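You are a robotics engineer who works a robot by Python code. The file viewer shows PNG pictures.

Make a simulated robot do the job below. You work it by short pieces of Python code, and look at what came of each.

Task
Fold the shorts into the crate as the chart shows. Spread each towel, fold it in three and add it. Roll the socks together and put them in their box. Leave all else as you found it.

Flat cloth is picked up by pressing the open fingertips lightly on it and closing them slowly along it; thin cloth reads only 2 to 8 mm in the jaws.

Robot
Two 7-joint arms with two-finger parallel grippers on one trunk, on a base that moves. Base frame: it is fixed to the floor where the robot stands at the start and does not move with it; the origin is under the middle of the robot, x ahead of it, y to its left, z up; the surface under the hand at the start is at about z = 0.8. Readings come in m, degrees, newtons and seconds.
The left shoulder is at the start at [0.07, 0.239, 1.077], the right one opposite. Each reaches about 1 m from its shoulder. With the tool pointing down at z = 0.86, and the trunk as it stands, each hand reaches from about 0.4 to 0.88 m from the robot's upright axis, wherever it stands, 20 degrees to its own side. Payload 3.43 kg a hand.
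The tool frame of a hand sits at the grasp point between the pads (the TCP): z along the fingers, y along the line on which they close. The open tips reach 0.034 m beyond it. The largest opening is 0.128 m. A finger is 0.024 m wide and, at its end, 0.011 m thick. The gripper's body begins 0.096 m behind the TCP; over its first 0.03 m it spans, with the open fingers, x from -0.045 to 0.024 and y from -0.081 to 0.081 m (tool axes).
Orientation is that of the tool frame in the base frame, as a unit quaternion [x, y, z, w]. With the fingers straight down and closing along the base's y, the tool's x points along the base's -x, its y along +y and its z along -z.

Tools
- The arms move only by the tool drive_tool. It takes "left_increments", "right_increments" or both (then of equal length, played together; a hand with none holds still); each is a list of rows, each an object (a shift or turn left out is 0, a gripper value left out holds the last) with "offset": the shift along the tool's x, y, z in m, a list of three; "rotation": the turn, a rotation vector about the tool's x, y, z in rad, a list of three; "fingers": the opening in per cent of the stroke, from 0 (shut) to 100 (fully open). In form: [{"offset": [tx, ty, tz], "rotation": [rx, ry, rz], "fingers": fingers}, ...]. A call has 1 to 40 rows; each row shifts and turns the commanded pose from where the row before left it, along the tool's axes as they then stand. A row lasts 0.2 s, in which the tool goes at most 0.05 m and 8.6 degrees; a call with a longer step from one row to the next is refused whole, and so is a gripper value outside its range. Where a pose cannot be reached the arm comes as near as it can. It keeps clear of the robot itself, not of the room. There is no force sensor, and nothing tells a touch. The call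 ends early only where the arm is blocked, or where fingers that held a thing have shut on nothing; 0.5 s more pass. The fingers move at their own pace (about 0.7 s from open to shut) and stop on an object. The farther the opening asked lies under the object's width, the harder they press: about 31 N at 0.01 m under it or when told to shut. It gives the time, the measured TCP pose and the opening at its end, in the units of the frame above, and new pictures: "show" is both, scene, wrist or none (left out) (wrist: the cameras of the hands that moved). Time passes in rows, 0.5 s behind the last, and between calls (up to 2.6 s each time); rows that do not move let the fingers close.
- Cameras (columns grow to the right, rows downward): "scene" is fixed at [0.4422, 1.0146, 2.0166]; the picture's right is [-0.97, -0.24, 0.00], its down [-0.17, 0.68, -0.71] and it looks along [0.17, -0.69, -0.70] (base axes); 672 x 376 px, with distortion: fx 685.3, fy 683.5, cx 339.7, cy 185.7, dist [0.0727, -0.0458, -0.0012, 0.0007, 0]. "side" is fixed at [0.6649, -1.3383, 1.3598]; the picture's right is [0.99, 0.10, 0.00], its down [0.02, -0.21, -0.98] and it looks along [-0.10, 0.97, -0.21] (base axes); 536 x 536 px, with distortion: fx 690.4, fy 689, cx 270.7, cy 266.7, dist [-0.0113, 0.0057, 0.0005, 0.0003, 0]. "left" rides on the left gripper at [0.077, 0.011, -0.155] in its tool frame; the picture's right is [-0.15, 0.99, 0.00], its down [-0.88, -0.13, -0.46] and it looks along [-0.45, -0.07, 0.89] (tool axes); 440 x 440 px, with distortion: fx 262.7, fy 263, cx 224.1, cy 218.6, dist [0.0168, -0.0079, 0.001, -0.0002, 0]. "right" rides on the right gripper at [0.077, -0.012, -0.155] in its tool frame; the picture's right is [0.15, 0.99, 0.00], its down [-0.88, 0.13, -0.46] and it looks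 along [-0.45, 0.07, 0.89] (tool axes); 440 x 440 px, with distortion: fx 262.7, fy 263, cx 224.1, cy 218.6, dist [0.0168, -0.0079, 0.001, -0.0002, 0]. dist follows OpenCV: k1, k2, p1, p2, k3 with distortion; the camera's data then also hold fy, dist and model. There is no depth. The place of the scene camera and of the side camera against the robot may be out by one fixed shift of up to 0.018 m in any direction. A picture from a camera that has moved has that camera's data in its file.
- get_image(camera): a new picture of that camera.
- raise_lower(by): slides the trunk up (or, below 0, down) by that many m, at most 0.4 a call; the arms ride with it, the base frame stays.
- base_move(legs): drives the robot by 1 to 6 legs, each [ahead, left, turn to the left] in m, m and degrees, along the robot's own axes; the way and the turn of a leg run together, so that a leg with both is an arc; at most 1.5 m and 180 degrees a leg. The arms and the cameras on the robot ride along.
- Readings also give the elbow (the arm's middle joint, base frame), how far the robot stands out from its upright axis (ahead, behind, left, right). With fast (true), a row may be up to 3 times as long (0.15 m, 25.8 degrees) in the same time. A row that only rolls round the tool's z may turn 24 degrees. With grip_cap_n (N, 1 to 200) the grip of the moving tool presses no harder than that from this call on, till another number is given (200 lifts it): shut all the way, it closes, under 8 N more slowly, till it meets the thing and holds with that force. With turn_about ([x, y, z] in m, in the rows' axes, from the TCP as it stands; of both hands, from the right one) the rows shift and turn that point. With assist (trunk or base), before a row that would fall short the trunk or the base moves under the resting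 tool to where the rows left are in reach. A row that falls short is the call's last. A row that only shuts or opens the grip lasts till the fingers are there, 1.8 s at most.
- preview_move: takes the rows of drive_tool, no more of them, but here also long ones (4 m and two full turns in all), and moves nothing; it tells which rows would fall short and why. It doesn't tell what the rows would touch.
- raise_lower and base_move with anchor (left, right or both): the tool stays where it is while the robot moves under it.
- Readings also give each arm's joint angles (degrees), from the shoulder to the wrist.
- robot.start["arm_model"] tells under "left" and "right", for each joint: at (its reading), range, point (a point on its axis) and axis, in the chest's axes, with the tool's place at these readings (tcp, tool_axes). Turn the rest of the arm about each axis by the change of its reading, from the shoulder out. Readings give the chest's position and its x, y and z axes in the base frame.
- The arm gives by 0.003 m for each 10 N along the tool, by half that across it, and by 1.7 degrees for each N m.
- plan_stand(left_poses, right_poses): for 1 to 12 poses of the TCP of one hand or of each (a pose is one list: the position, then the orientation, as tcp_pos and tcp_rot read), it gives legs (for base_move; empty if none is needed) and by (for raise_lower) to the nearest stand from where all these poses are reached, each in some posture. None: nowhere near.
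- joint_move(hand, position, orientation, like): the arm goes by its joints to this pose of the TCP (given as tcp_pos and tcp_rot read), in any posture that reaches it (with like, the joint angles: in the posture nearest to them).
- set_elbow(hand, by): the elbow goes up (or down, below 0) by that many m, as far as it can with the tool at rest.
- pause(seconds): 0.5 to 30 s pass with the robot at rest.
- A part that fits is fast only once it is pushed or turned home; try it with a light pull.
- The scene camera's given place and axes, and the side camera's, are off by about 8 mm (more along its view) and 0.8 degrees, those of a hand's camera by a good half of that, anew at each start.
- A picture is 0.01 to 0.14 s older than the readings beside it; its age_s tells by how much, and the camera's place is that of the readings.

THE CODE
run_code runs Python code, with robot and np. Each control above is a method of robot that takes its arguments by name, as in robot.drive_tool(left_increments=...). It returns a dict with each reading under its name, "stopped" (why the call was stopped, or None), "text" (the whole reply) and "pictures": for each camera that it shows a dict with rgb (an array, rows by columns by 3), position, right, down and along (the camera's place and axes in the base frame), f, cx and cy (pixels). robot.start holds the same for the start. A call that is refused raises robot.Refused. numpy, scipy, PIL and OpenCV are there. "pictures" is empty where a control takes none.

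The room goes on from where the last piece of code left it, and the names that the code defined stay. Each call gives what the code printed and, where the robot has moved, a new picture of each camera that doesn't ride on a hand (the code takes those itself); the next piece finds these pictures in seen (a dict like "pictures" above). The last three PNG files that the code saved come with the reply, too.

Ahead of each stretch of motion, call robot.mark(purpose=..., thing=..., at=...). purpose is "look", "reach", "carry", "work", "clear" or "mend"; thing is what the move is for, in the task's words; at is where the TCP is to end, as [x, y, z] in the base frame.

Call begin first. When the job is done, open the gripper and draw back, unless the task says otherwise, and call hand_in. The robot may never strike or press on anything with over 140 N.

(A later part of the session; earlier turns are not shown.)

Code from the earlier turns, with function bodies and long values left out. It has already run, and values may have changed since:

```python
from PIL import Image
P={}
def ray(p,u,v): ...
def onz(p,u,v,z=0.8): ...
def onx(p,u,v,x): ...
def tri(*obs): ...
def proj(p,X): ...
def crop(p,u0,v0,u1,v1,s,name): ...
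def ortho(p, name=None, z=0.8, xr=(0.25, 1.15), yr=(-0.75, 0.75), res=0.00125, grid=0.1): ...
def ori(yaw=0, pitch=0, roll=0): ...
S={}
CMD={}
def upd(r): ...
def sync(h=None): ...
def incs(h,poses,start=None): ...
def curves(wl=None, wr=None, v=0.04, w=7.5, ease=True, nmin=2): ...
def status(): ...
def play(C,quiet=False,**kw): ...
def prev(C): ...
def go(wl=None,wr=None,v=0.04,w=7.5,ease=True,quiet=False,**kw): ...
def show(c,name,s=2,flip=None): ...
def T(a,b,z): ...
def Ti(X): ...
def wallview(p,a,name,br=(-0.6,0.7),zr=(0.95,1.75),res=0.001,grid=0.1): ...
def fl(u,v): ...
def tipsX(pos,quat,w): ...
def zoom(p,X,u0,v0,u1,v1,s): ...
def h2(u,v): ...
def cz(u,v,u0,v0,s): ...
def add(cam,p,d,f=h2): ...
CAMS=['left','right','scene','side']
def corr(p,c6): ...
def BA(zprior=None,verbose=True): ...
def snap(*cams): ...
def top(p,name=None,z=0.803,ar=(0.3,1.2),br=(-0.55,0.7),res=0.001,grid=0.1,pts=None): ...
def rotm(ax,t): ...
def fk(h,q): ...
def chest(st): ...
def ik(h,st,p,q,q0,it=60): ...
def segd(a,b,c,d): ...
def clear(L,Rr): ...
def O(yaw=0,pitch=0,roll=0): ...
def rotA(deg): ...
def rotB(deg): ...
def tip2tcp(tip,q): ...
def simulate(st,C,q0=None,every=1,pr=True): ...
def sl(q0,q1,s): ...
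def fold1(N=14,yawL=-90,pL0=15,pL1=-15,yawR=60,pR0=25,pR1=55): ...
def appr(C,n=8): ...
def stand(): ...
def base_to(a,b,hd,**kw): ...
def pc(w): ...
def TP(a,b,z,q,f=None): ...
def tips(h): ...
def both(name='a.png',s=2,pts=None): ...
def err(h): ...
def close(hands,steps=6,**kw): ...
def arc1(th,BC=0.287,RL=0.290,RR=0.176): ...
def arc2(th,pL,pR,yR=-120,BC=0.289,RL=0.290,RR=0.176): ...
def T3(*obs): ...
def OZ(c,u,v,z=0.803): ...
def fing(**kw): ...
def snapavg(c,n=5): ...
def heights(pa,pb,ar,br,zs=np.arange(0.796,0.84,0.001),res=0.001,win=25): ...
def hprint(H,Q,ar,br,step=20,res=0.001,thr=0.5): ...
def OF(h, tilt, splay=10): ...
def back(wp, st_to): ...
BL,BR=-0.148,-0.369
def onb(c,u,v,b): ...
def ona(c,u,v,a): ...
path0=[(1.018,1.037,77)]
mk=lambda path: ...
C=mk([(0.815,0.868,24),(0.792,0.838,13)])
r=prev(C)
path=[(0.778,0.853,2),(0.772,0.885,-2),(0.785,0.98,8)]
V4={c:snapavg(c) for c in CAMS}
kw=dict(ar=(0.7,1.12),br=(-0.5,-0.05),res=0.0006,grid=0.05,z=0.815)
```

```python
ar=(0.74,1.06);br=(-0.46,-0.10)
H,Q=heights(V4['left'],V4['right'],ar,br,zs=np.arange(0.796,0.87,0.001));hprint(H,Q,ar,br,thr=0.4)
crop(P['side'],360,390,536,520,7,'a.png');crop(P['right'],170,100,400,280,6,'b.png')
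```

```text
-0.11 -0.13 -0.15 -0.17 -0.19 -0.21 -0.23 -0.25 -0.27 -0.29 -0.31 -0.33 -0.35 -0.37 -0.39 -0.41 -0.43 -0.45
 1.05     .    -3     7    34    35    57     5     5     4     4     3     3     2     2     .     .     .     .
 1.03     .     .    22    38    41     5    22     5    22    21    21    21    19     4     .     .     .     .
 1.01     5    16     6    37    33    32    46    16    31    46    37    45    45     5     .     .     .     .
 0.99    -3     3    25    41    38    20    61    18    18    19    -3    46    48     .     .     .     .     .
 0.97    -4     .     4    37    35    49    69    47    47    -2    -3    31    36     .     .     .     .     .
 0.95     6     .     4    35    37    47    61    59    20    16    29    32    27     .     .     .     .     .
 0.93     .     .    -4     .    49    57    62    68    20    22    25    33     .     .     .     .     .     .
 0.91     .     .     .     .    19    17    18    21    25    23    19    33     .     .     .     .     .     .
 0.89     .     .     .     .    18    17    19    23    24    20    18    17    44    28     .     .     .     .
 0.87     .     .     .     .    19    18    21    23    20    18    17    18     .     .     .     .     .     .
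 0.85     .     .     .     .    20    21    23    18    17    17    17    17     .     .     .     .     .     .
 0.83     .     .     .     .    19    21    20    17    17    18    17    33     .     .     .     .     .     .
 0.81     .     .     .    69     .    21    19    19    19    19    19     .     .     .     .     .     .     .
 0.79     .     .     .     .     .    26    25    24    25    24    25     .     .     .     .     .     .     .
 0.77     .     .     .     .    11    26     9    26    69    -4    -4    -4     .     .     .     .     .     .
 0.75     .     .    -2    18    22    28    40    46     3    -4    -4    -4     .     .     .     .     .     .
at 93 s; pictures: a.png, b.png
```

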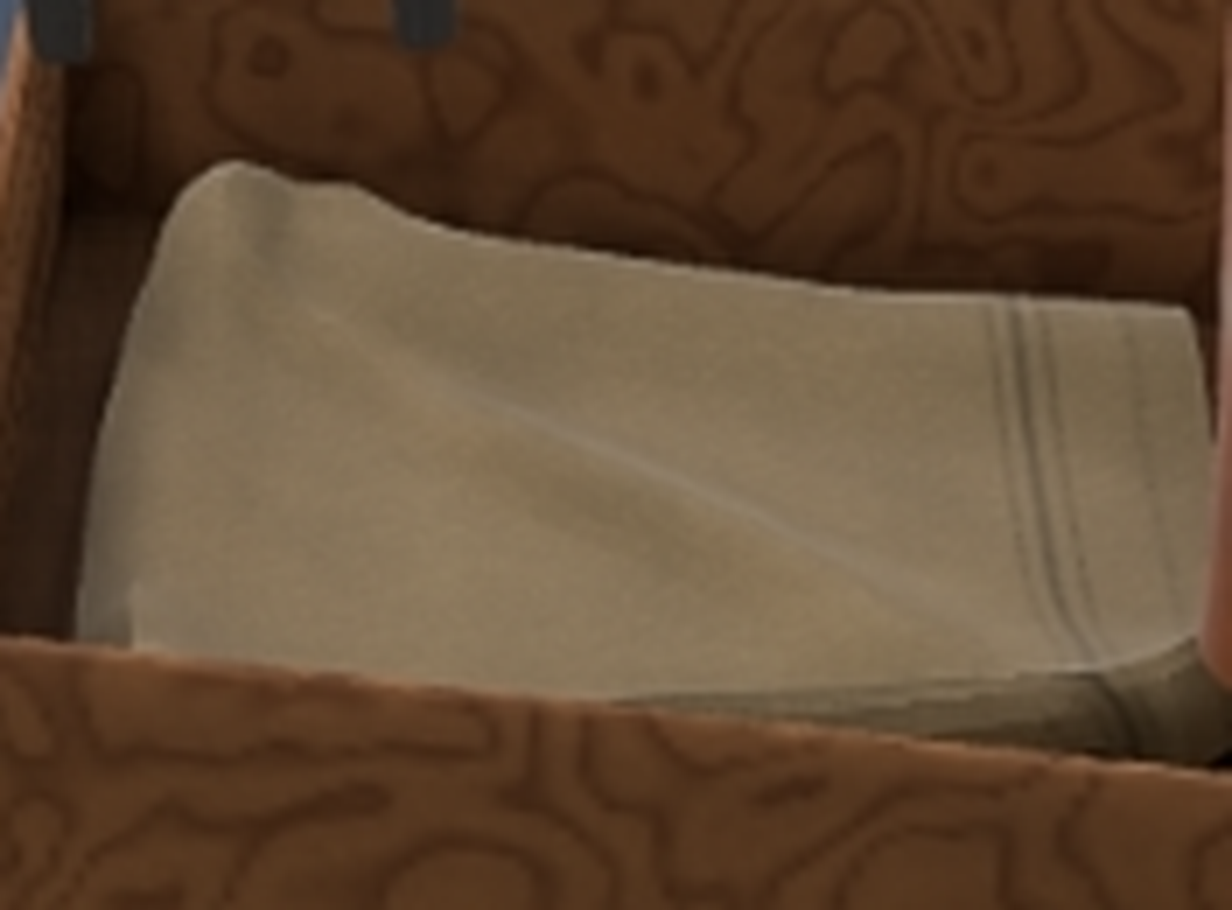

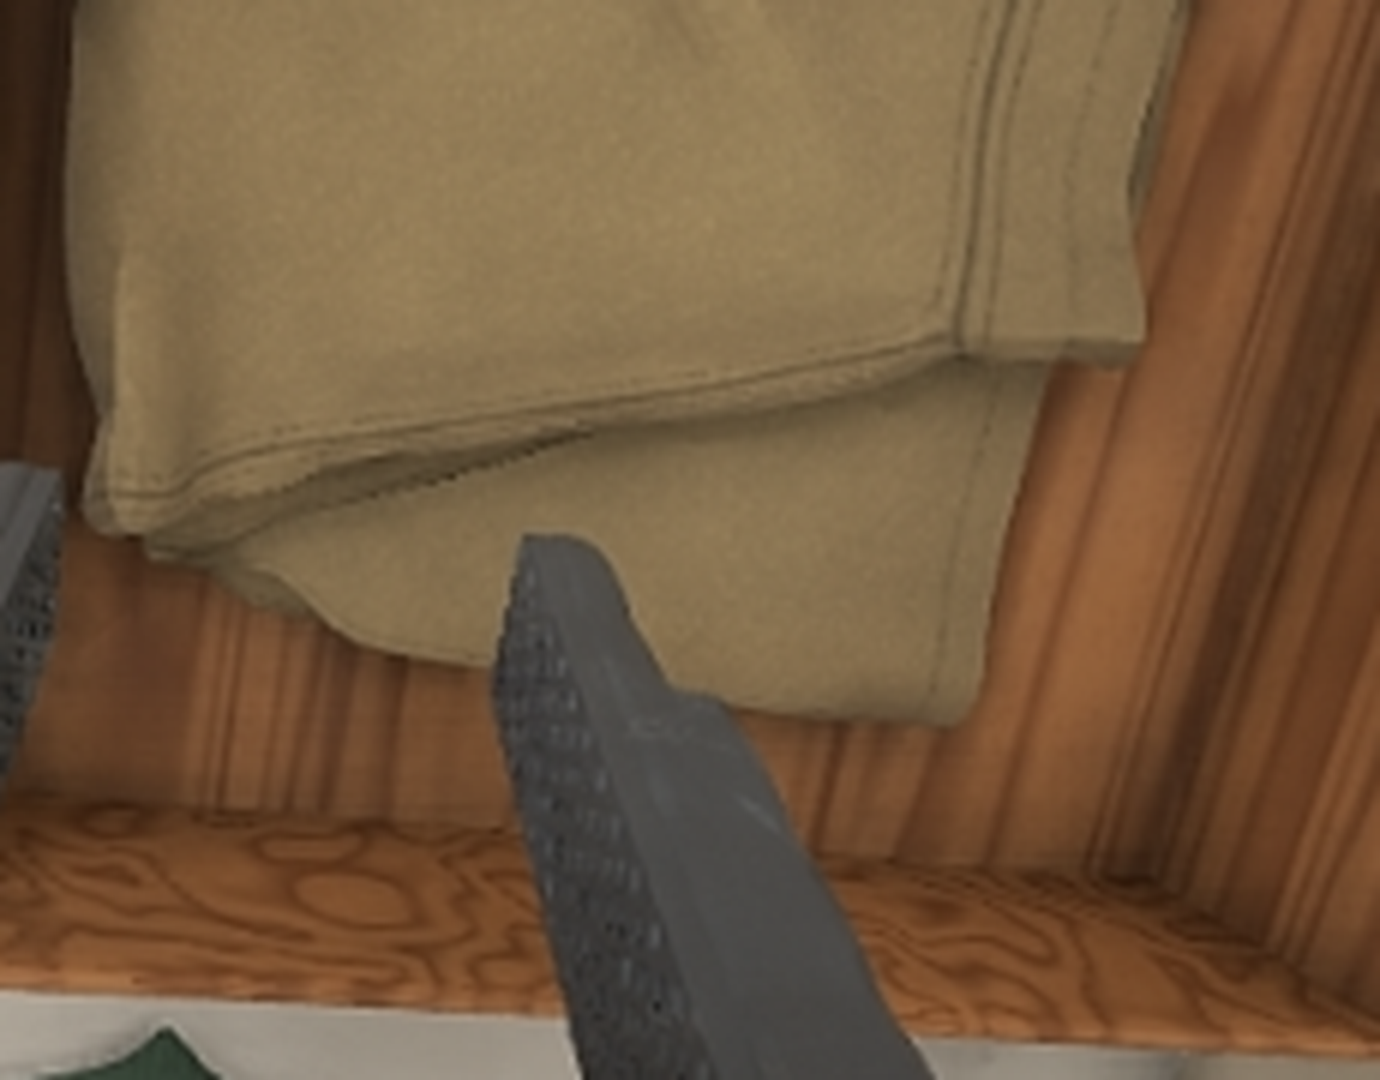

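```python
print('gray L',T3((P['scene'],275.5,73),(P['side'],475.5,277)),'gray R',T3((P['scene'],316,21),(P['side'],497,303)))
def OS(h,rot,inw=45):
    # level, pointing forward and inward, camera on top; rot turns it about the table's b axis toward down
    return rotB(rot)*(O(180-inw,-90) if h=='left' else O(-180+inw,-90))
def pair(path,bc,hw,Of,f=None):
    # path rows: a, z, orientation parameter(s)
    L=[];Rr=[]
    for x in path:
        a,z,t=x[:3];w=x[3] if len(x)>3 and x[3] is not None else hw;ff=x[4] if len(x)>4 else f
        t=t if isinstance(t,tuple) else (t,)
        L.append(TP(a,bc+w,z,Of('left',*t),ff));Rr.append(TP(a,bc-w,z,Of('right',*t),ff))
    return L,Rr
L,Rr=pair([(0.80,1.05,40,0.15),(0.85,1.115,0,0.175),(0.915,1.115,0),(0.80,1.18,20),(0.68,1.29,45),(0.56,1.31,50)],-0.255,0.11,OS,40)
C=curves(L,Rr);r=prev(C);q,w,c=simulate(stand(),C,every=4)
L,Rr=pair([(0.6,1.31,50),(0.82,1.23,40),(0.70,1.10,55),(0.55,0.96,75),(0.40,0.825,90)],0.13,0.11,OS,0)
for st in [(0.0,0.13,0,1.075),(-0.08,0.13,0,1.075)]:
    print(st);q2,w,c=simulate(st,{'left':L,'right':Rr},q)
```

```text
gray L (array([ 0.9098, -0.1221,  1.0934]), [0.0075, 0.0075]) gray R (array([ 0.9091, -0.3472,  1.1063]), [0.0039, 0.0039])
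32 rows: every row is in reach
0  l e0.000 [102  22 -85  72 -81  88 -37] el[0.52 0.15 1.16] r e0.000 [ 113   29 -106   75  -66   77  -44] el[ 0.48 -0.64  1.22] clr 0.143
4  l e0.000 [ 97  32 -78  80 -77  75 -18] el[0.49 0.22 1.13] r e0.000 [ 111   39 -102   81  -60   65  -29] el[ 0.45 -0.71  1.19] clr 0.229
8  l e0.000 [ 92  42 -74  90 -77  59   4] el[0.45 0.28 1.1 ] r e0.000 [ 108   49 -100   89  -57   48  -11] el[ 0.41 -0.76  1.17] clr 0.268
12  l e0.000 [ 88  49 -73 101 -89  39  27] el[0.42 0.32 1.08] r e0.000 [ 108   56 -102   99  -62   27    7] el[ 0.37 -0.8   1.15] clr 0.305
16  l e0.000 [  83   51  -71  101 -101   19   14] el[0.41 0.33 1.05] r e0.000 [ 94  59 -87  98 -62  12 -20] el[ 0.37 -0.81  1.09] clr 0.346
20  l e0.000 [  85   39  -73   87 -100   16    7] el[0.47 0.26 1.05] r e0.000 [ 93  46 -86  86 -61  10 -24] el[ 0.44 -0.75  1.09] clr 0.215
24  l e0.000 [100  45 -69 103 -95  45  38] el[0.43 0.3  1.14] r e0.000 [ 134   51 -118  103  -56   20   12] el[ 0.34 -0.78  1.27] clr 0.218
28  l e0.000 [115  43 -66 100 -74  67  50] el[0.41 0.29 1.23] r e0.000 [ 149   50 -115   99  -41   47   25] el[ 0.29 -0.77  1.32] clr 0.218
31  l e0.000 [121  46 -63 110 -68  71  62] el[0.38 0.31 1.25] r e0.000 [ 159   54 -116  108  -40   52   36] el[ 0.23 -0.79  1.32] clr 0.218
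(0.0, 0.13, 0, 1.075)
0  l e0.000 [116  45 -64  96 -69  72  48] el[0.35 0.65 1.23] r e0.000 [ 149   45 -115   96  -38   49   28] el[ 0.25 -0.39  1.35] clr 0.218
1  l e0.000 [103  33 -66  69 -76  61  17] el[0.43 0.58 1.17] r e0.000 [ 123   34 -108   69  -39   43    2] el[ 0.38 -0.32  1.27] clr 0.218
2  l e0.000 [ 95  46 -70  98 -76  59  38] el[0.38 0.66 1.12] r e0.000 [ 128   45 -119   98  -43   35   19] el[ 0.33 -0.39  1.26] clr 0.218
3  l e0.000 [ 87  57 -74 121 -74  56  55] el[0.33 0.71 1.07] r e0.000 [ 130   51 -132  121  -45   28   32] el[ 0.3  -0.43  1.24] clr 0.218
4  l e0.000 [ 74  65 -83 138 -84  47  67] el[0.27 0.74 1.02] r e0.000 [ 124   52 -147  138  -62   14   47] el[ 0.31 -0.44  1.21] clr 0.218
(-0.08, 0.13, 0, 1.075)
0  l e0.000 [114  39 -66  82 -70  73  37] el[0.3  0.61 1.23] r e0.000 [ 141   39 -113   82  -36   52   20] el[ 0.22 -0.36  1.34] clr 0.218
1  l e0.000 [104  20 -64  39 -72  66  -2] el[0.38 0.49 1.19] r e0.000 [ 116   22 -103   39  -34   55  -11] el[ 0.36 -0.24  1.25] clr 0.218
2  l e0.000 [ 95  38 -69  79 -74  62  26] el[0.34 0.61 1.12] r e0.000 [ 120   38 -114   79  -37   42    9] el[ 0.3  -0.35  1.24] clr 0.218
3  l e0.000 [ 86  50 -73 105 -72  60  46] el[0.28 0.68 1.06] r e0.000 [ 121   46 -125  105  -39   35   23] el[ 0.27 -0.4   1.22] clr 0.218
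4  l e0.000 [ 74  59 -80 124 -76  52  57] el[0.23 0.72 1.01] r e0.000 [ 117   50 -137  125  -45   23   31] el[ 0.26 -0.43  1.19] clr 0.218
at 93 s; pictures: scene, side
```

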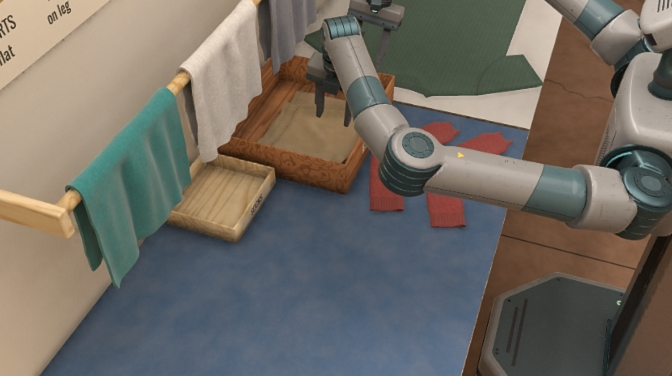

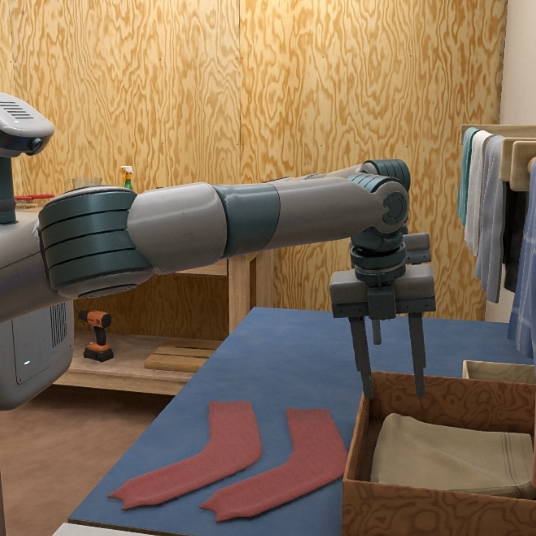

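```python
robot.mark(purpose='reach',thing='the grey towel',at=list(T(0.89,-0.12,1.112)))
L,Rr=pair([(0.80,1.05,(45,30),0.15),(0.845,1.115,(0,45),0.185)],-0.252,0.11,OS,40)
C=curves(L,Rr);r=prev(C);play(C)
V5={c:snapavg(c,3) for c in CAMS};both('a.png');crop(P['side'],336,140,536,360,4,'c.png')
```

```text
19 rows: every row is in reach
left [0.8116, -0.1306, 1.1146] err mm [ 0.1  0.8 -0.4] deg 0.2 w 0.0521 J [89.0, 54.2, -81.6, 101.2, -102.6, 7.7, 13.5] elb [0.432, 0.3, 1.073]
right [0.7666, -0.5462, 1.1155] err mm [0.2 0.8 0.5] deg 0.1 w 0.0515 J [85.0, 59.1, -75.8, 98.9, -63.8, 11.3, -27.0] elb [0.284, -0.849, 1.06]
clock 98.3 base [0.0267, -0.2286, -5.8] chest [0.0329, -0.2299, 1.0729]
at 98 s; pictures: scene, side, a.png, c.png
```

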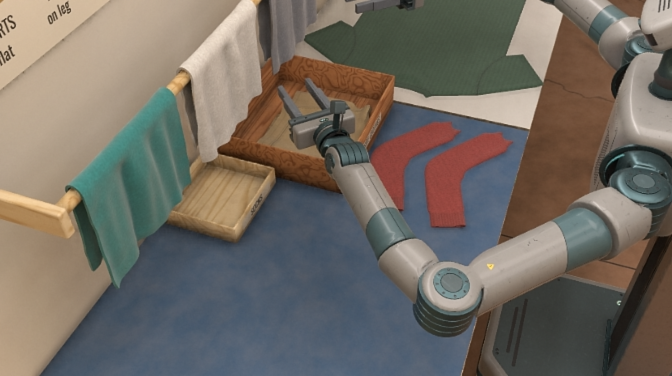

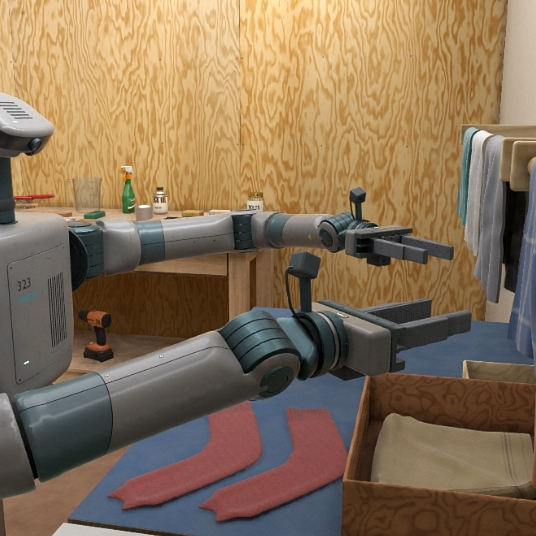

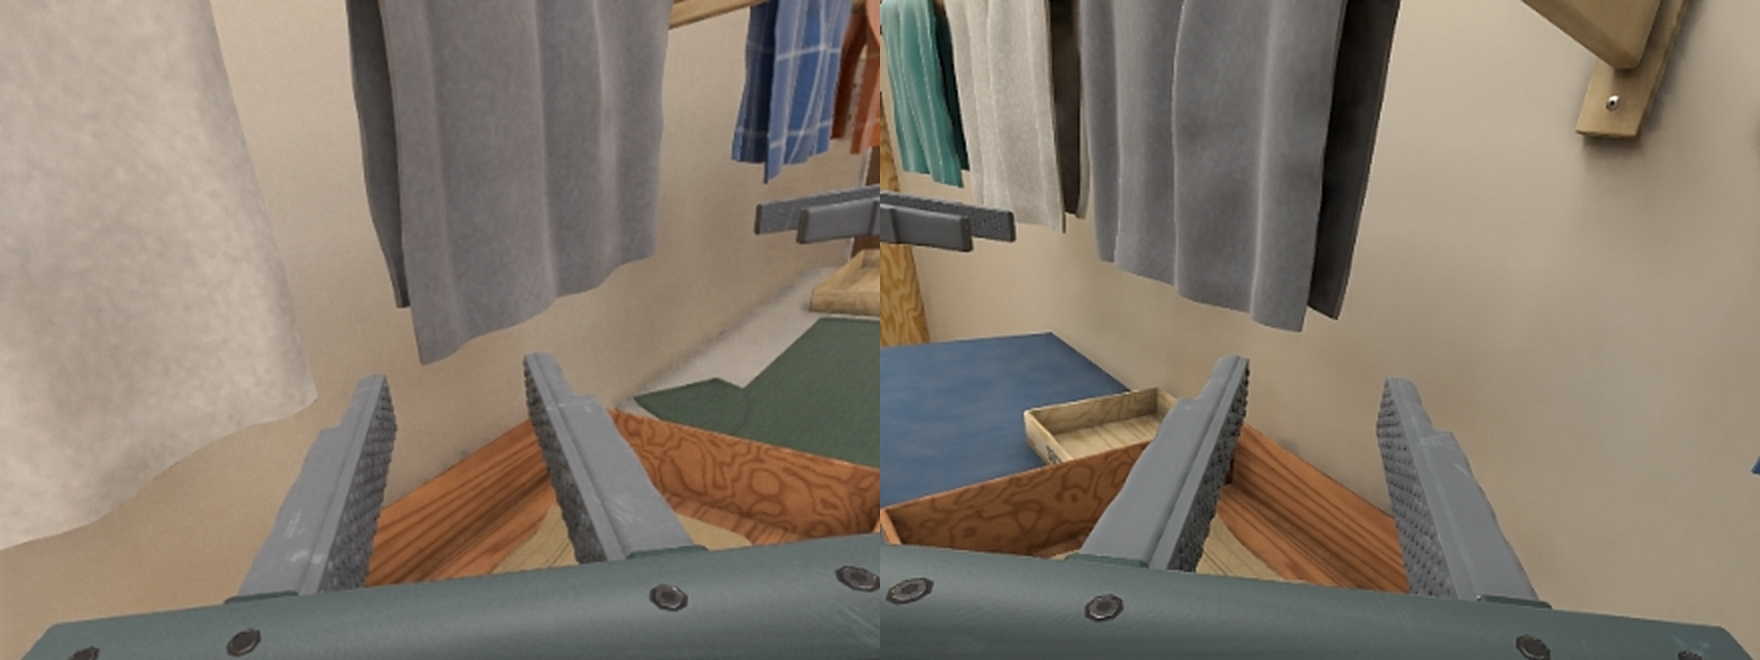

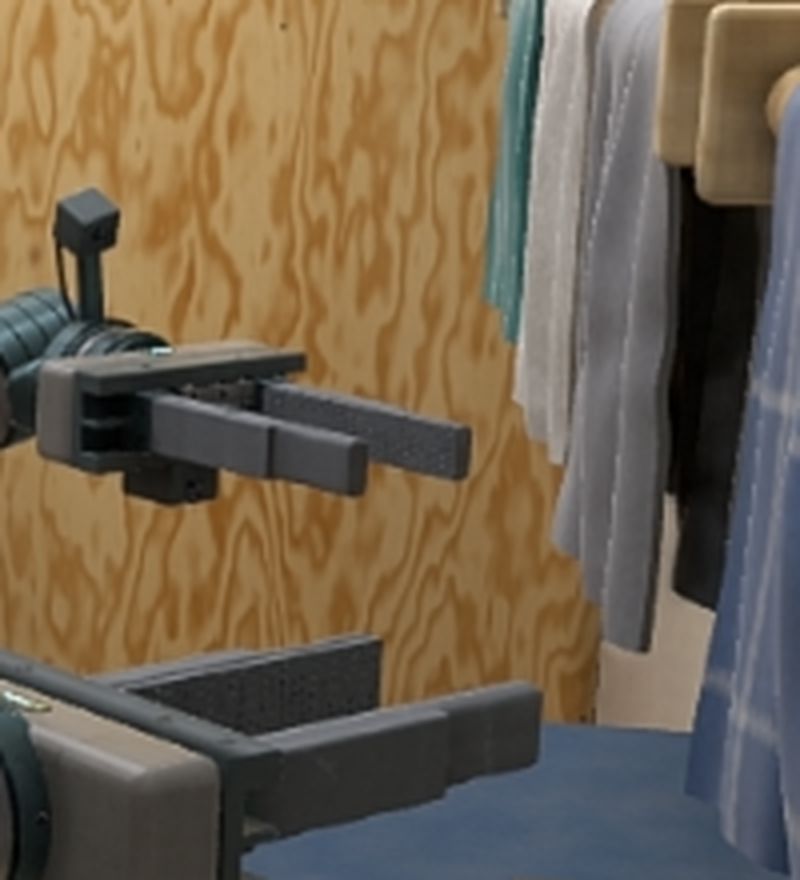

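```python
def LR(l,r): return T3((P['left'],*h2(*l)),(P['right'],*h2(r[0]-880,r[1])))
cL=LR((421,364),(1100,259));cR=LR((655,255),(1301,332));print(cL,cR)
print('back R',T3((P['right'],*h2(1338-880,320)),(P['side'],*cz(712,610,336,140,4))))
print('back L',ona('left',*h2(397,307),0.95),'white R',LR((317,398),(1065,233)))
print('ripples',LR((470,340),(1117,262)),LR((556,298),(1178,295)),LR((612,272),(1252,320)))
print('edge higher',ona('left',*h2(405,280),0.915),ona('right',*h2(1310-880,270),0.915))
```

```text
(array([ 0.914 , -0.1061,  1.1018]), [0.0012, 0.0012]) (array([ 0.9115, -0.3582,  1.1102]), [0.0022, 0.0022])
back R (array([ 0.9285, -0.3697,  1.1254]), [0.0042, 0.0042])
back L [ 0.95   -0.1244  1.1261] white R (array([ 0.9117, -0.0414,  1.11  ]), [0.0004, 0.0004])
ripples (array([ 0.9113, -0.1414,  1.1055]), [0.0, 0.0]) (array([ 0.9139, -0.2296,  1.1038]), [0.003, 0.003]) (array([ 0.9186, -0.3072,  1.1052]), [0.001, 0.001])
edge higher [ 0.915  -0.1056  1.1468] [ 0.915  -0.3568  1.1459]
at 98 s; pictures: none, as the robot has not moved
```

```python
def rail_grip(cL,cR):
    gl=np.array(cL)+[0.006,-0.026,0.012];gr=np.array(cR)+[0.006,0.026,0.012]
    dl=np.array([0.707,-0.707,0]);dr=np.array([0.707,0.707,0]);f=pc(0.046)
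    go([TP(*(gl-0.045*dl),OS('left',0),f),TP(*gl,OS('left',0),f)],[TP(*(gr-0.045*dr),OS('right',0),f),TP(*gr,OS('right',0),f)],v=0.025)
    return gl,gr
gl,gr=rail_grip(cL[0],cR[0]);snap();both('a.png')
```

```text
left [0.8797, -0.2035, 1.1134] err mm [ 0.7  0.7 -0.4] deg 0.2 w 0.0459 J [87.5, 40.6, -79.0, 86.3, -91.4, 9.0, -1.5] elb [0.493, 0.22, 1.064]
right [0.8496, -0.4503, 1.1225] err mm [-0.2  0.4  0.3] deg 0.2 w 0.0456 J [95.8, 43.6, -91.3, 87.3, -67.2, 3.0, -18.8] elb [0.375, -0.779, 1.107]
clock 101.1 base [0.0267, -0.2286, -5.8] chest [0.0336, -0.2299, 1.0732]
at 101 s; pictures: scene, side, a.png
```

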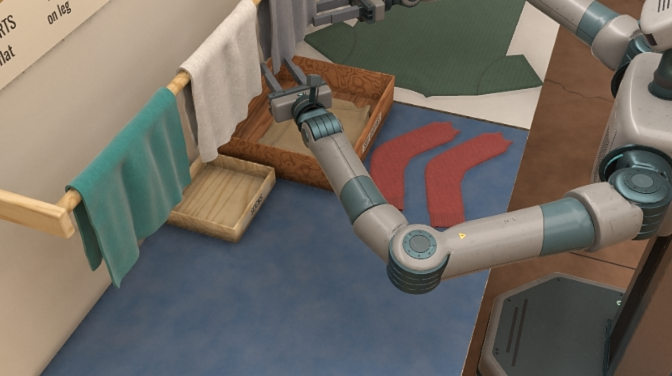

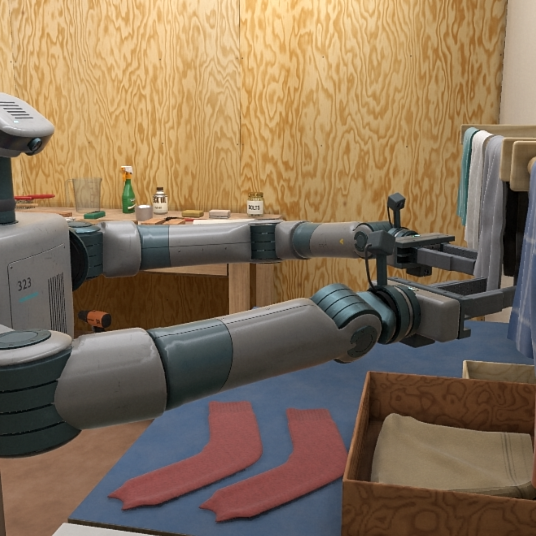

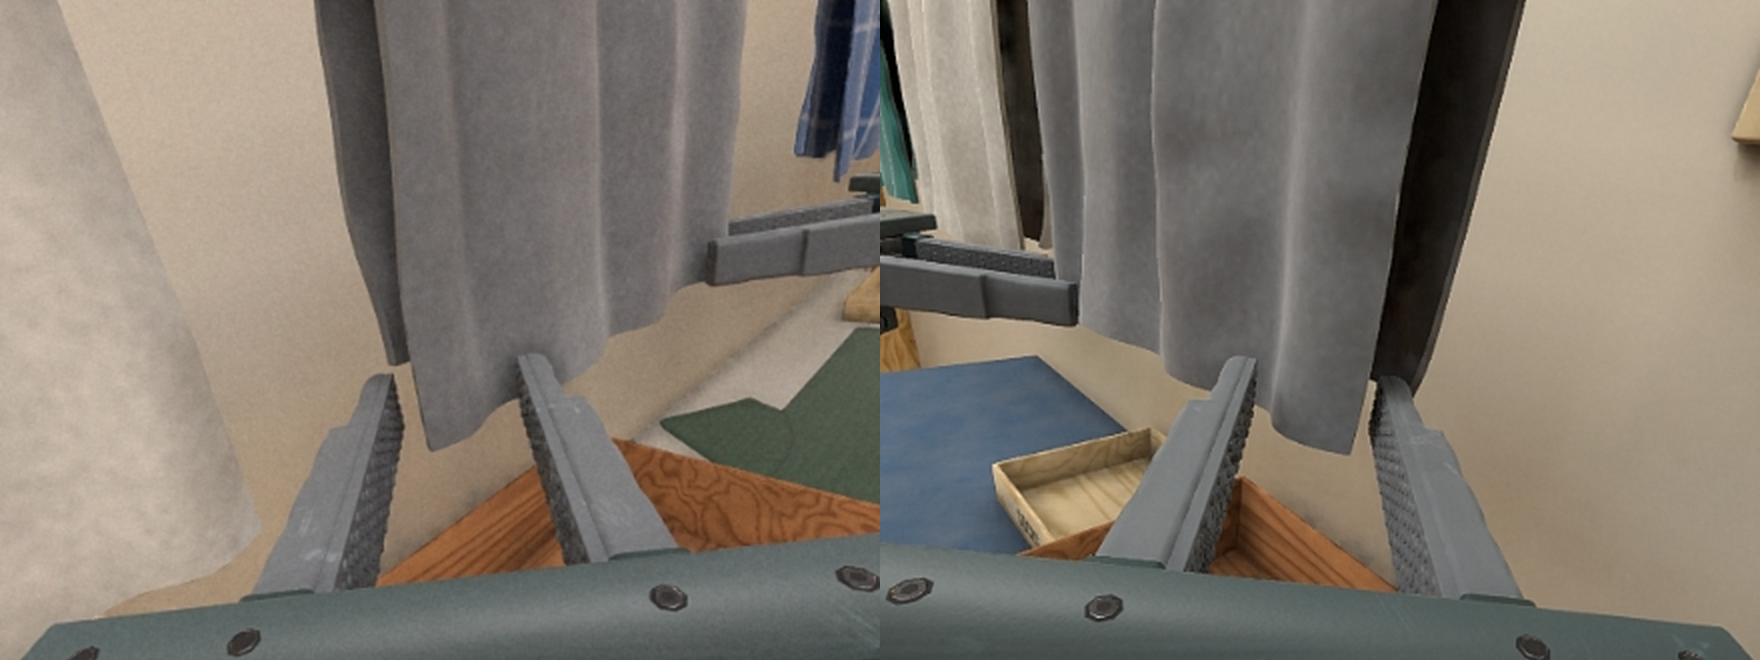

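```python
play({h:[(CMD[h][0],CMD[h][1],f) for f in (18,0,0)] for h in('left','right')},quiet=True);print(S['left_gripper_width'],S['right_gripper_width'])
snap();both('b.png')
robot.mark(purpose='carry',thing='the grey towel, off the rail',at=list(T(0.56,-0.11,1.33)))
bc=(gl[1]+gr[1])/2
L,Rr=pair([(0.85,1.135,8),(0.78,1.19,22)],bc,0.104,OS,0)
go(L,Rr,v=0.03);snap();both('a.png')
```

```text
0.0039 0.0126
left [0.7421, -0.1842, 1.1985] err mm [ 0.1  1.1 -0.5] deg 0.3 w 0.0039 J [96.1, 48.3, -67.9, 106.8, -99.2, 41.6, 36.1] elb [0.456, 0.269, 1.119]
right [0.7135, -0.4387, 1.1998] err mm [-0.9  1.2  0.8] deg 0.1 w 0.0129 J [141.4, 44.5, -133.4, 106.8, -40.3, 4.6, -1.8] elb [0.262, -0.779, 1.312]
clock 109.6 base [0.0267, -0.2286, -5.8] chest [0.0328, -0.2297, 1.0738]
at 110 s; pictures: scene, side, b.png, a.png
```

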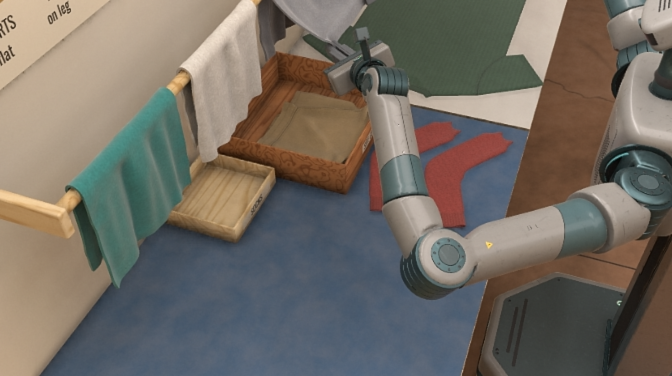

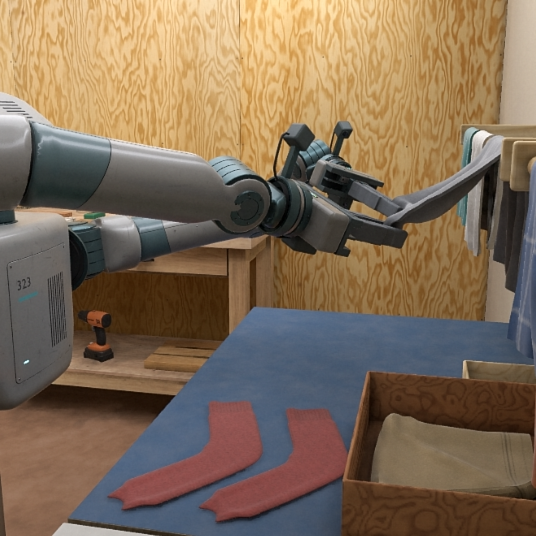

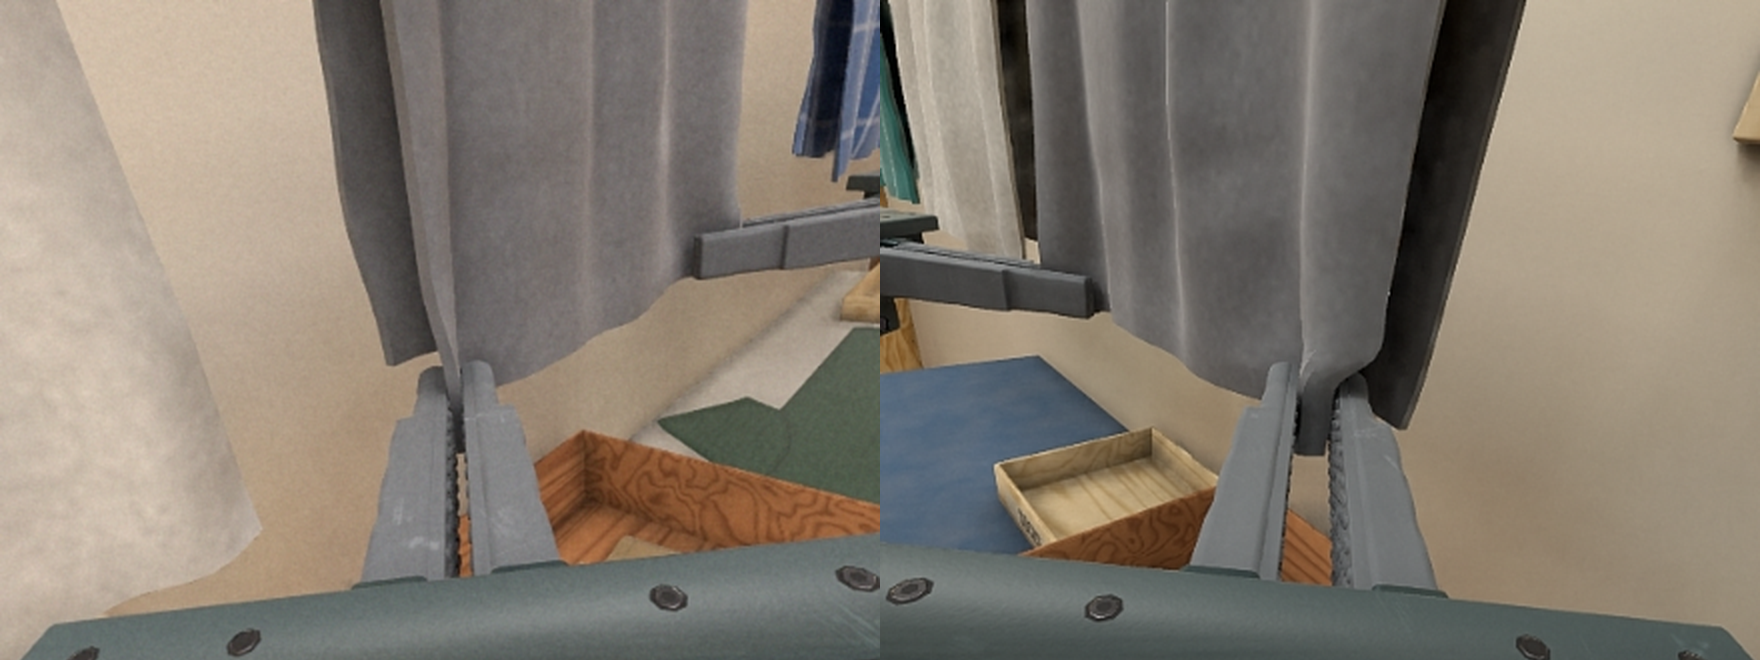

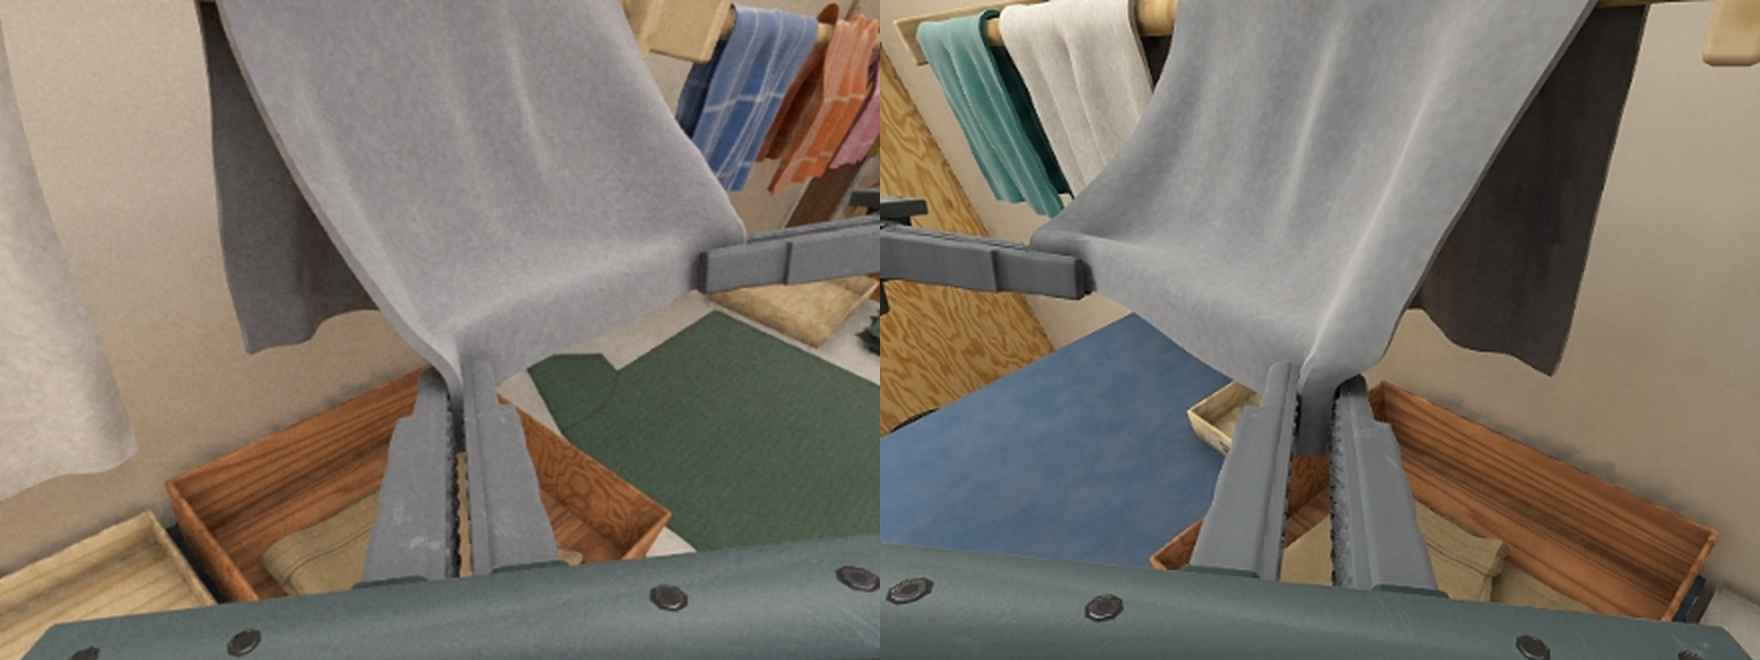

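```python
L,Rr=pair([(0.70,1.28,42),(0.62,1.33,58),(0.55,1.33,68)],bc,0.104,OS,0)
C=curves(L,Rr,v=0.03);r=prev(C);play(C);snap();both('a.png')
```

```text
11 rows: every row is in reach
left [0.5265, -0.1605, 1.3526] err mm [-0.1  1.4  0.3] deg 0.3 w 0.0039 J [123.5, 43.1, -62.8, 96.7, -54.5, 82.6, 64.6] elb [0.418, 0.244, 1.269]
right [0.499, -0.4151, 1.3531] err mm [0.1 1.4 0.8] deg 0.3 w 0.0129 J [154.0, 46.2, -109.4, 96.3, -29.4, 66.2, 43.4] elb [0.193, -0.776, 1.355]
clock 112.3 base [0.0267, -0.2286, -5.8] chest [0.032, -0.2297, 1.0729]
at 113 s; pictures: scene, side, a.png
```

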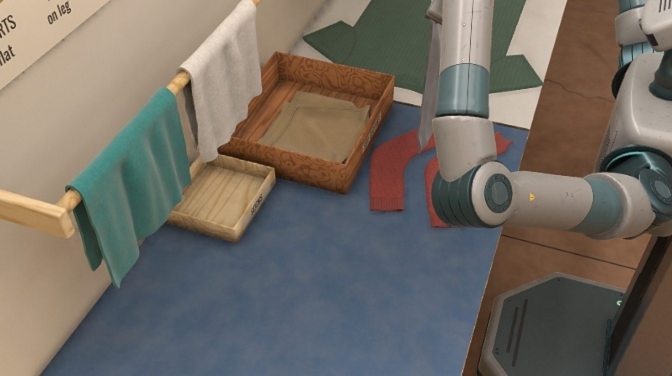

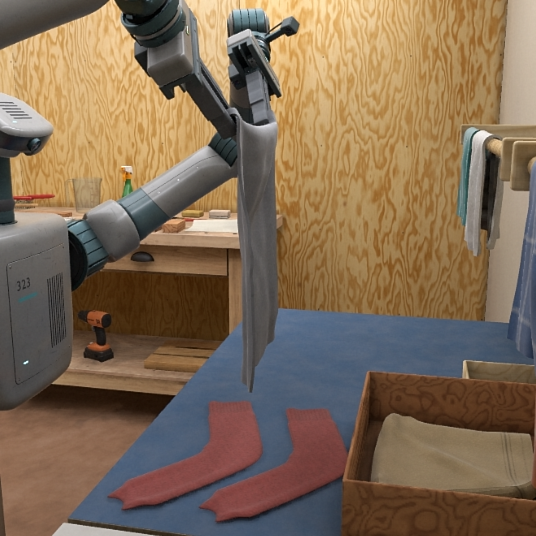

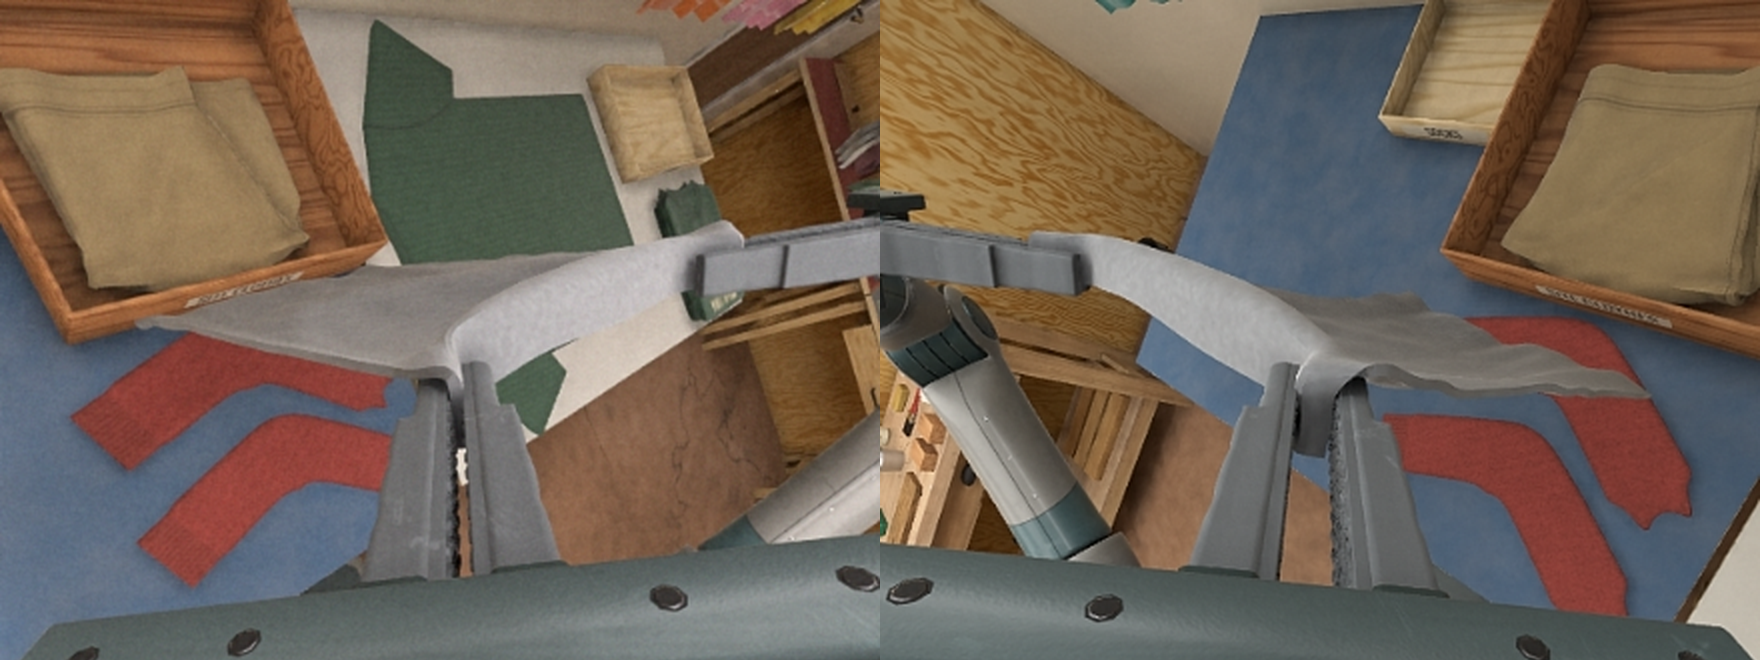

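```python
print('bottom',onb('side',250,393,-0.36),T3((P['side'],250,393),(P['right'],*h2(1650-880,395))),T3((P['scene'],418,150),(P['left'],*h2(136,322))))
BT=0.13
L1,R1=pair([(0.6,1.31,60),(0.79,1.19,45),(0.68,1.08,58),(0.52,0.93,78),(0.41,0.825,90)],BT,0.104,OS,0)
L2,R2=pair([(0.45,0.90,(0,30)),(0.52,0.81,(0,10)),(0.45,1.0,(0,10)),(0.35,1.06,(0,10)),(0.46,0.93,(0,10)),(0.38,0.86,(40,15)),(0.345,0.815,(80,25)),(0.345,0.80,(90,30)),(0.45,1.0,(60,20))],BT,0.11,OF,0)
for st in [(-0.08,BT,0,1.075),(-0.14,BT,0,1.075)]:
    print(st);q2,w,c=simulate(st,{'left':L1+L2,'right':R1+R2})
```

```text
bottom [ 0.5823 -0.36    0.9579] (array([ 0.6135, -0.3901,  0.9783]), [0.0236, 0.0236]) (array([ 0.6263, -0.1083,  0.993 ]), [0.0606, 0.0606])
(-0.08, 0.13, 0, 1.075)
0  l e0.000 [115  34 -66  73 -65  81  39] el[0.32 0.59 1.25] r e0.000 [ 137   35 -109   73  -34   63   24] el[ 0.24 -0.33  1.34] clr 0.206
1  l e0.000 [101  26 -65  53 -74  65   8] el[0.38 0.53 1.16] r e0.000 [ 116   27 -104   53  -37   51   -3] el[ 0.35 -0.28  1.24] clr 0.206
2  l e0.000 [ 93  40 -69  84 -74  62  30] el[0.34 0.62 1.11] r e0.000 [ 119   39 -113   84  -41   42   14] el[ 0.3  -0.36  1.23] clr 0.206
3  l e0.000 [ 83  52 -74 110 -73  58  49] el[0.28 0.69 1.05] r e0.000 [ 119   48 -124  110  -43   33   28] el[ 0.27 -0.41  1.21] clr 0.206
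4  l e0.000 [ 73  58 -79 123 -76  52  57] el[0.23 0.71 1.01] r e0.000 [ 114   50 -133  123  -48   25   34] el[ 0.26 -0.42  1.18] clr 0.206
5  l e0.000 [ 83  48 -72 116 -77  76 -22] el[0.3  0.67 1.05] r e0.000 [ 113   47 -112  116  -62   53  -32] el[ 0.28 -0.4   1.19] clr 0.204
6  l e0.000 [ 85  34 -83 101 -89  86 -23] el[0.36 0.58 1.05] r e0.000 [ 110   30 -120  101  -71   59  -28] el[ 0.36 -0.3   1.19] clr 0.129
7  l e0.000 [100  35 -73 108 -72  99 -12] el[0.35 0.59 1.15] r e0.000 [ 128   34 -112  108  -56   73  -25] el[ 0.29 -0.32  1.3 ] clr 0.129
8  l e0.000 [108  36 -68 120 -60 100   1] el[0.33 0.6  1.2 ] r e0.000 [ 138   37 -108  120  -48   75  -16] el[ 0.23 -0.34  1.34] clr 0.129
9  l e0.000 [ 93  36 -75 111 -79  95 -13] el[0.35 0.59 1.11] r e0.000 [ 123   33 -116  111  -62   66  -23] el[ 0.31 -0.32  1.27] clr 0.129
10  l e0.066 [ 114   37 -118  144 -128   64   23] el[0.32 0.6  1.21] r e0.066 [ 132   24 -141  144 -139   46   43] el[ 0.3  -0.26  1.32] clr 0.122
11  l e0.052 [ -28   16  -14  144 -164   27  -93] el[-0.18  0.48  0.69] r e0.052 [ -28   15  -14  144 -164   27  -94] el[-0.18 -0.22  0.69] clr 0.195
12  l e0.007 [ -29   21  -14  144 -157   19 -100] el[-0.18  0.52  0.71] r e0.007 [ -29   23  -15  144 -163   18  -95] el[-0.18 -0.27  0.71] clr 0.204
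13  l e0.052 [  57   23  -27  144 -136  115  -35] el[0.34 0.52 0.88] r e0.052 [  57   23  -27  144 -136  115  -35] el[ 0.34 -0.26  0.88] clr 0.167
(-0.14, 0.13, 0, 1.075)
0  l e0.000 [115  28 -66  57 -66  83  29] el[0.28 0.54 1.25] r e0.000 [ 132   28 -107   57  -32   69   17] el[ 0.22 -0.29  1.33] clr 0.206
1  l e0.003 [107   7 -63   6 -69  73 -19] el[0.33 0.39 1.22] r e0.003 [109   7 -99   6 -32  72 -20] el[ 0.33 -0.13  1.21] clr 0.205
2  l e0.072 [104   6 -64   2 -69  89 -15] el[0.34 0.38 1.19] r e0.072 [ 104    6 -100    2  -33   89  -15] el[ 0.34 -0.12  1.18] clr 0.216
3  l e0.165 [ 93   6 -65   2 -69 106  -8] el[0.36 0.38 1.11] r e0.165 [  94    6 -101    2  -33  106   -9] el[ 0.36 -0.12  1.1 ] clr 0.229
4  l e0.219 [ 81   6 -50   2 -84 112  -8] el[0.35 0.39 1.03] r e0.219 [ 81   6 -35   2 -99 112  -8] el[ 0.35 -0.13  1.03] clr 0.237
5  l e0.192 [ 94   0 -60   2 -89 115 -86] el[0.35 0.34 1.12] r e0.192 [  94    0  -45    2 -104  115  -86] el[ 0.35 -0.09  1.13] clr 0.201
6  l e0.132 [ 89  -7 -72   2 -98 104 -81] el[0.35 0.28 1.08] r e0.132 [  89   -7  -57    2 -113  104  -81] el[ 0.35 -0.03  1.09] clr 0.091
7  l e0.174 [107  -8 -77   2 -89 115 -76] el[0.33 0.28 1.2 ] r e0.175 [ 107   -8  -62    2 -105  115  -76] el[ 0.32 -0.02  1.21] clr 0.060
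8  l e0.258 [ 113  -11 -147    2  -17  115  -73] el[0.32 0.27 1.21] r e0.265 [115 -10 -72   2 -91 115 -72] el[ 0.3  -0.    1.26] clr 0.001
9  l e0.172 [ 101   -9 -147    2  -21  115  -79] el[0.35 0.29 1.13] r e0.172 [100  -8 -77   2 -91 115 -78] el[ 0.34 -0.02  1.16] clr 0.067
10  l e0.398 [ 100   -9 -147    2  -21  115  -88] el[0.35 0.29 1.13] r e0.383 [ 95  -9 -80   2 -89  99 -87] el[ 0.34 -0.01  1.12] clr 0.053
11  l e0.455 [  59   16   -6    2  -80   93 -172] el[0.3  0.48 0.89] r e0.455 [  59   16   -6    2  -80   93 -172] el[ 0.3  -0.23  0.89] clr 0.349
12  l e0.450 [  58   17   -3    2  -78   96 -172] el[0.29 0.49 0.88] r e0.450 [  58   17   -2    2  -78   96 -172] el[ 0.29 -0.23  0.88] clr 0.349
13  l e0.372 [ 109   -2 -126    2  -30   93 -103] el[0.34 0.33 1.2 ] r e0.372 [ 109   -2 -126    2  -31   93 -103] el[ 0.34 -0.07  1.2 ] clr 0.157
at 113 s; pictures: none, as the robot has not moved
```

```python
robot.mark(purpose='work',thing='the grey towel, spread it',at=list(T(0.42,BT+0.13,0.85)))
base_to(-0.06,BT,0)
L,Rr=pair([(0.62,1.28,58),(0.775,1.205,45)],BT,0.104,OS,0)
C=curves(L,Rr,v=0.03);r=prev(C);play(C);snap();both('a.png')
```

```text
stopped None stand [-0.052  0.127 -0.2    1.073]
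13 rows: every row is in reach
left [0.7815, 0.1741, 1.2218] err mm [ 0.1 -0.6 -0.2] deg 0.0 w 0.0039 J [101.8, 31.8, -65.1, 66.5, -75.5, 64.7, 18.0] elb [0.444, 0.522, 1.164]
right [0.7538, -0.0812, 1.221] err mm [ 0.  -1.3 -1. ] deg 0.1 w 0.0129 J [120.5, 32.5, -104.7, 66.0, -41.0, 47.4, 4.8] elb [0.306, -0.351, 1.258]
clock 119.7 base [-0.0382, 0.1322, -6.4] chest [-0.0364, 0.1338, 1.0728]
at 120 s; pictures: scene, side, a.png
```

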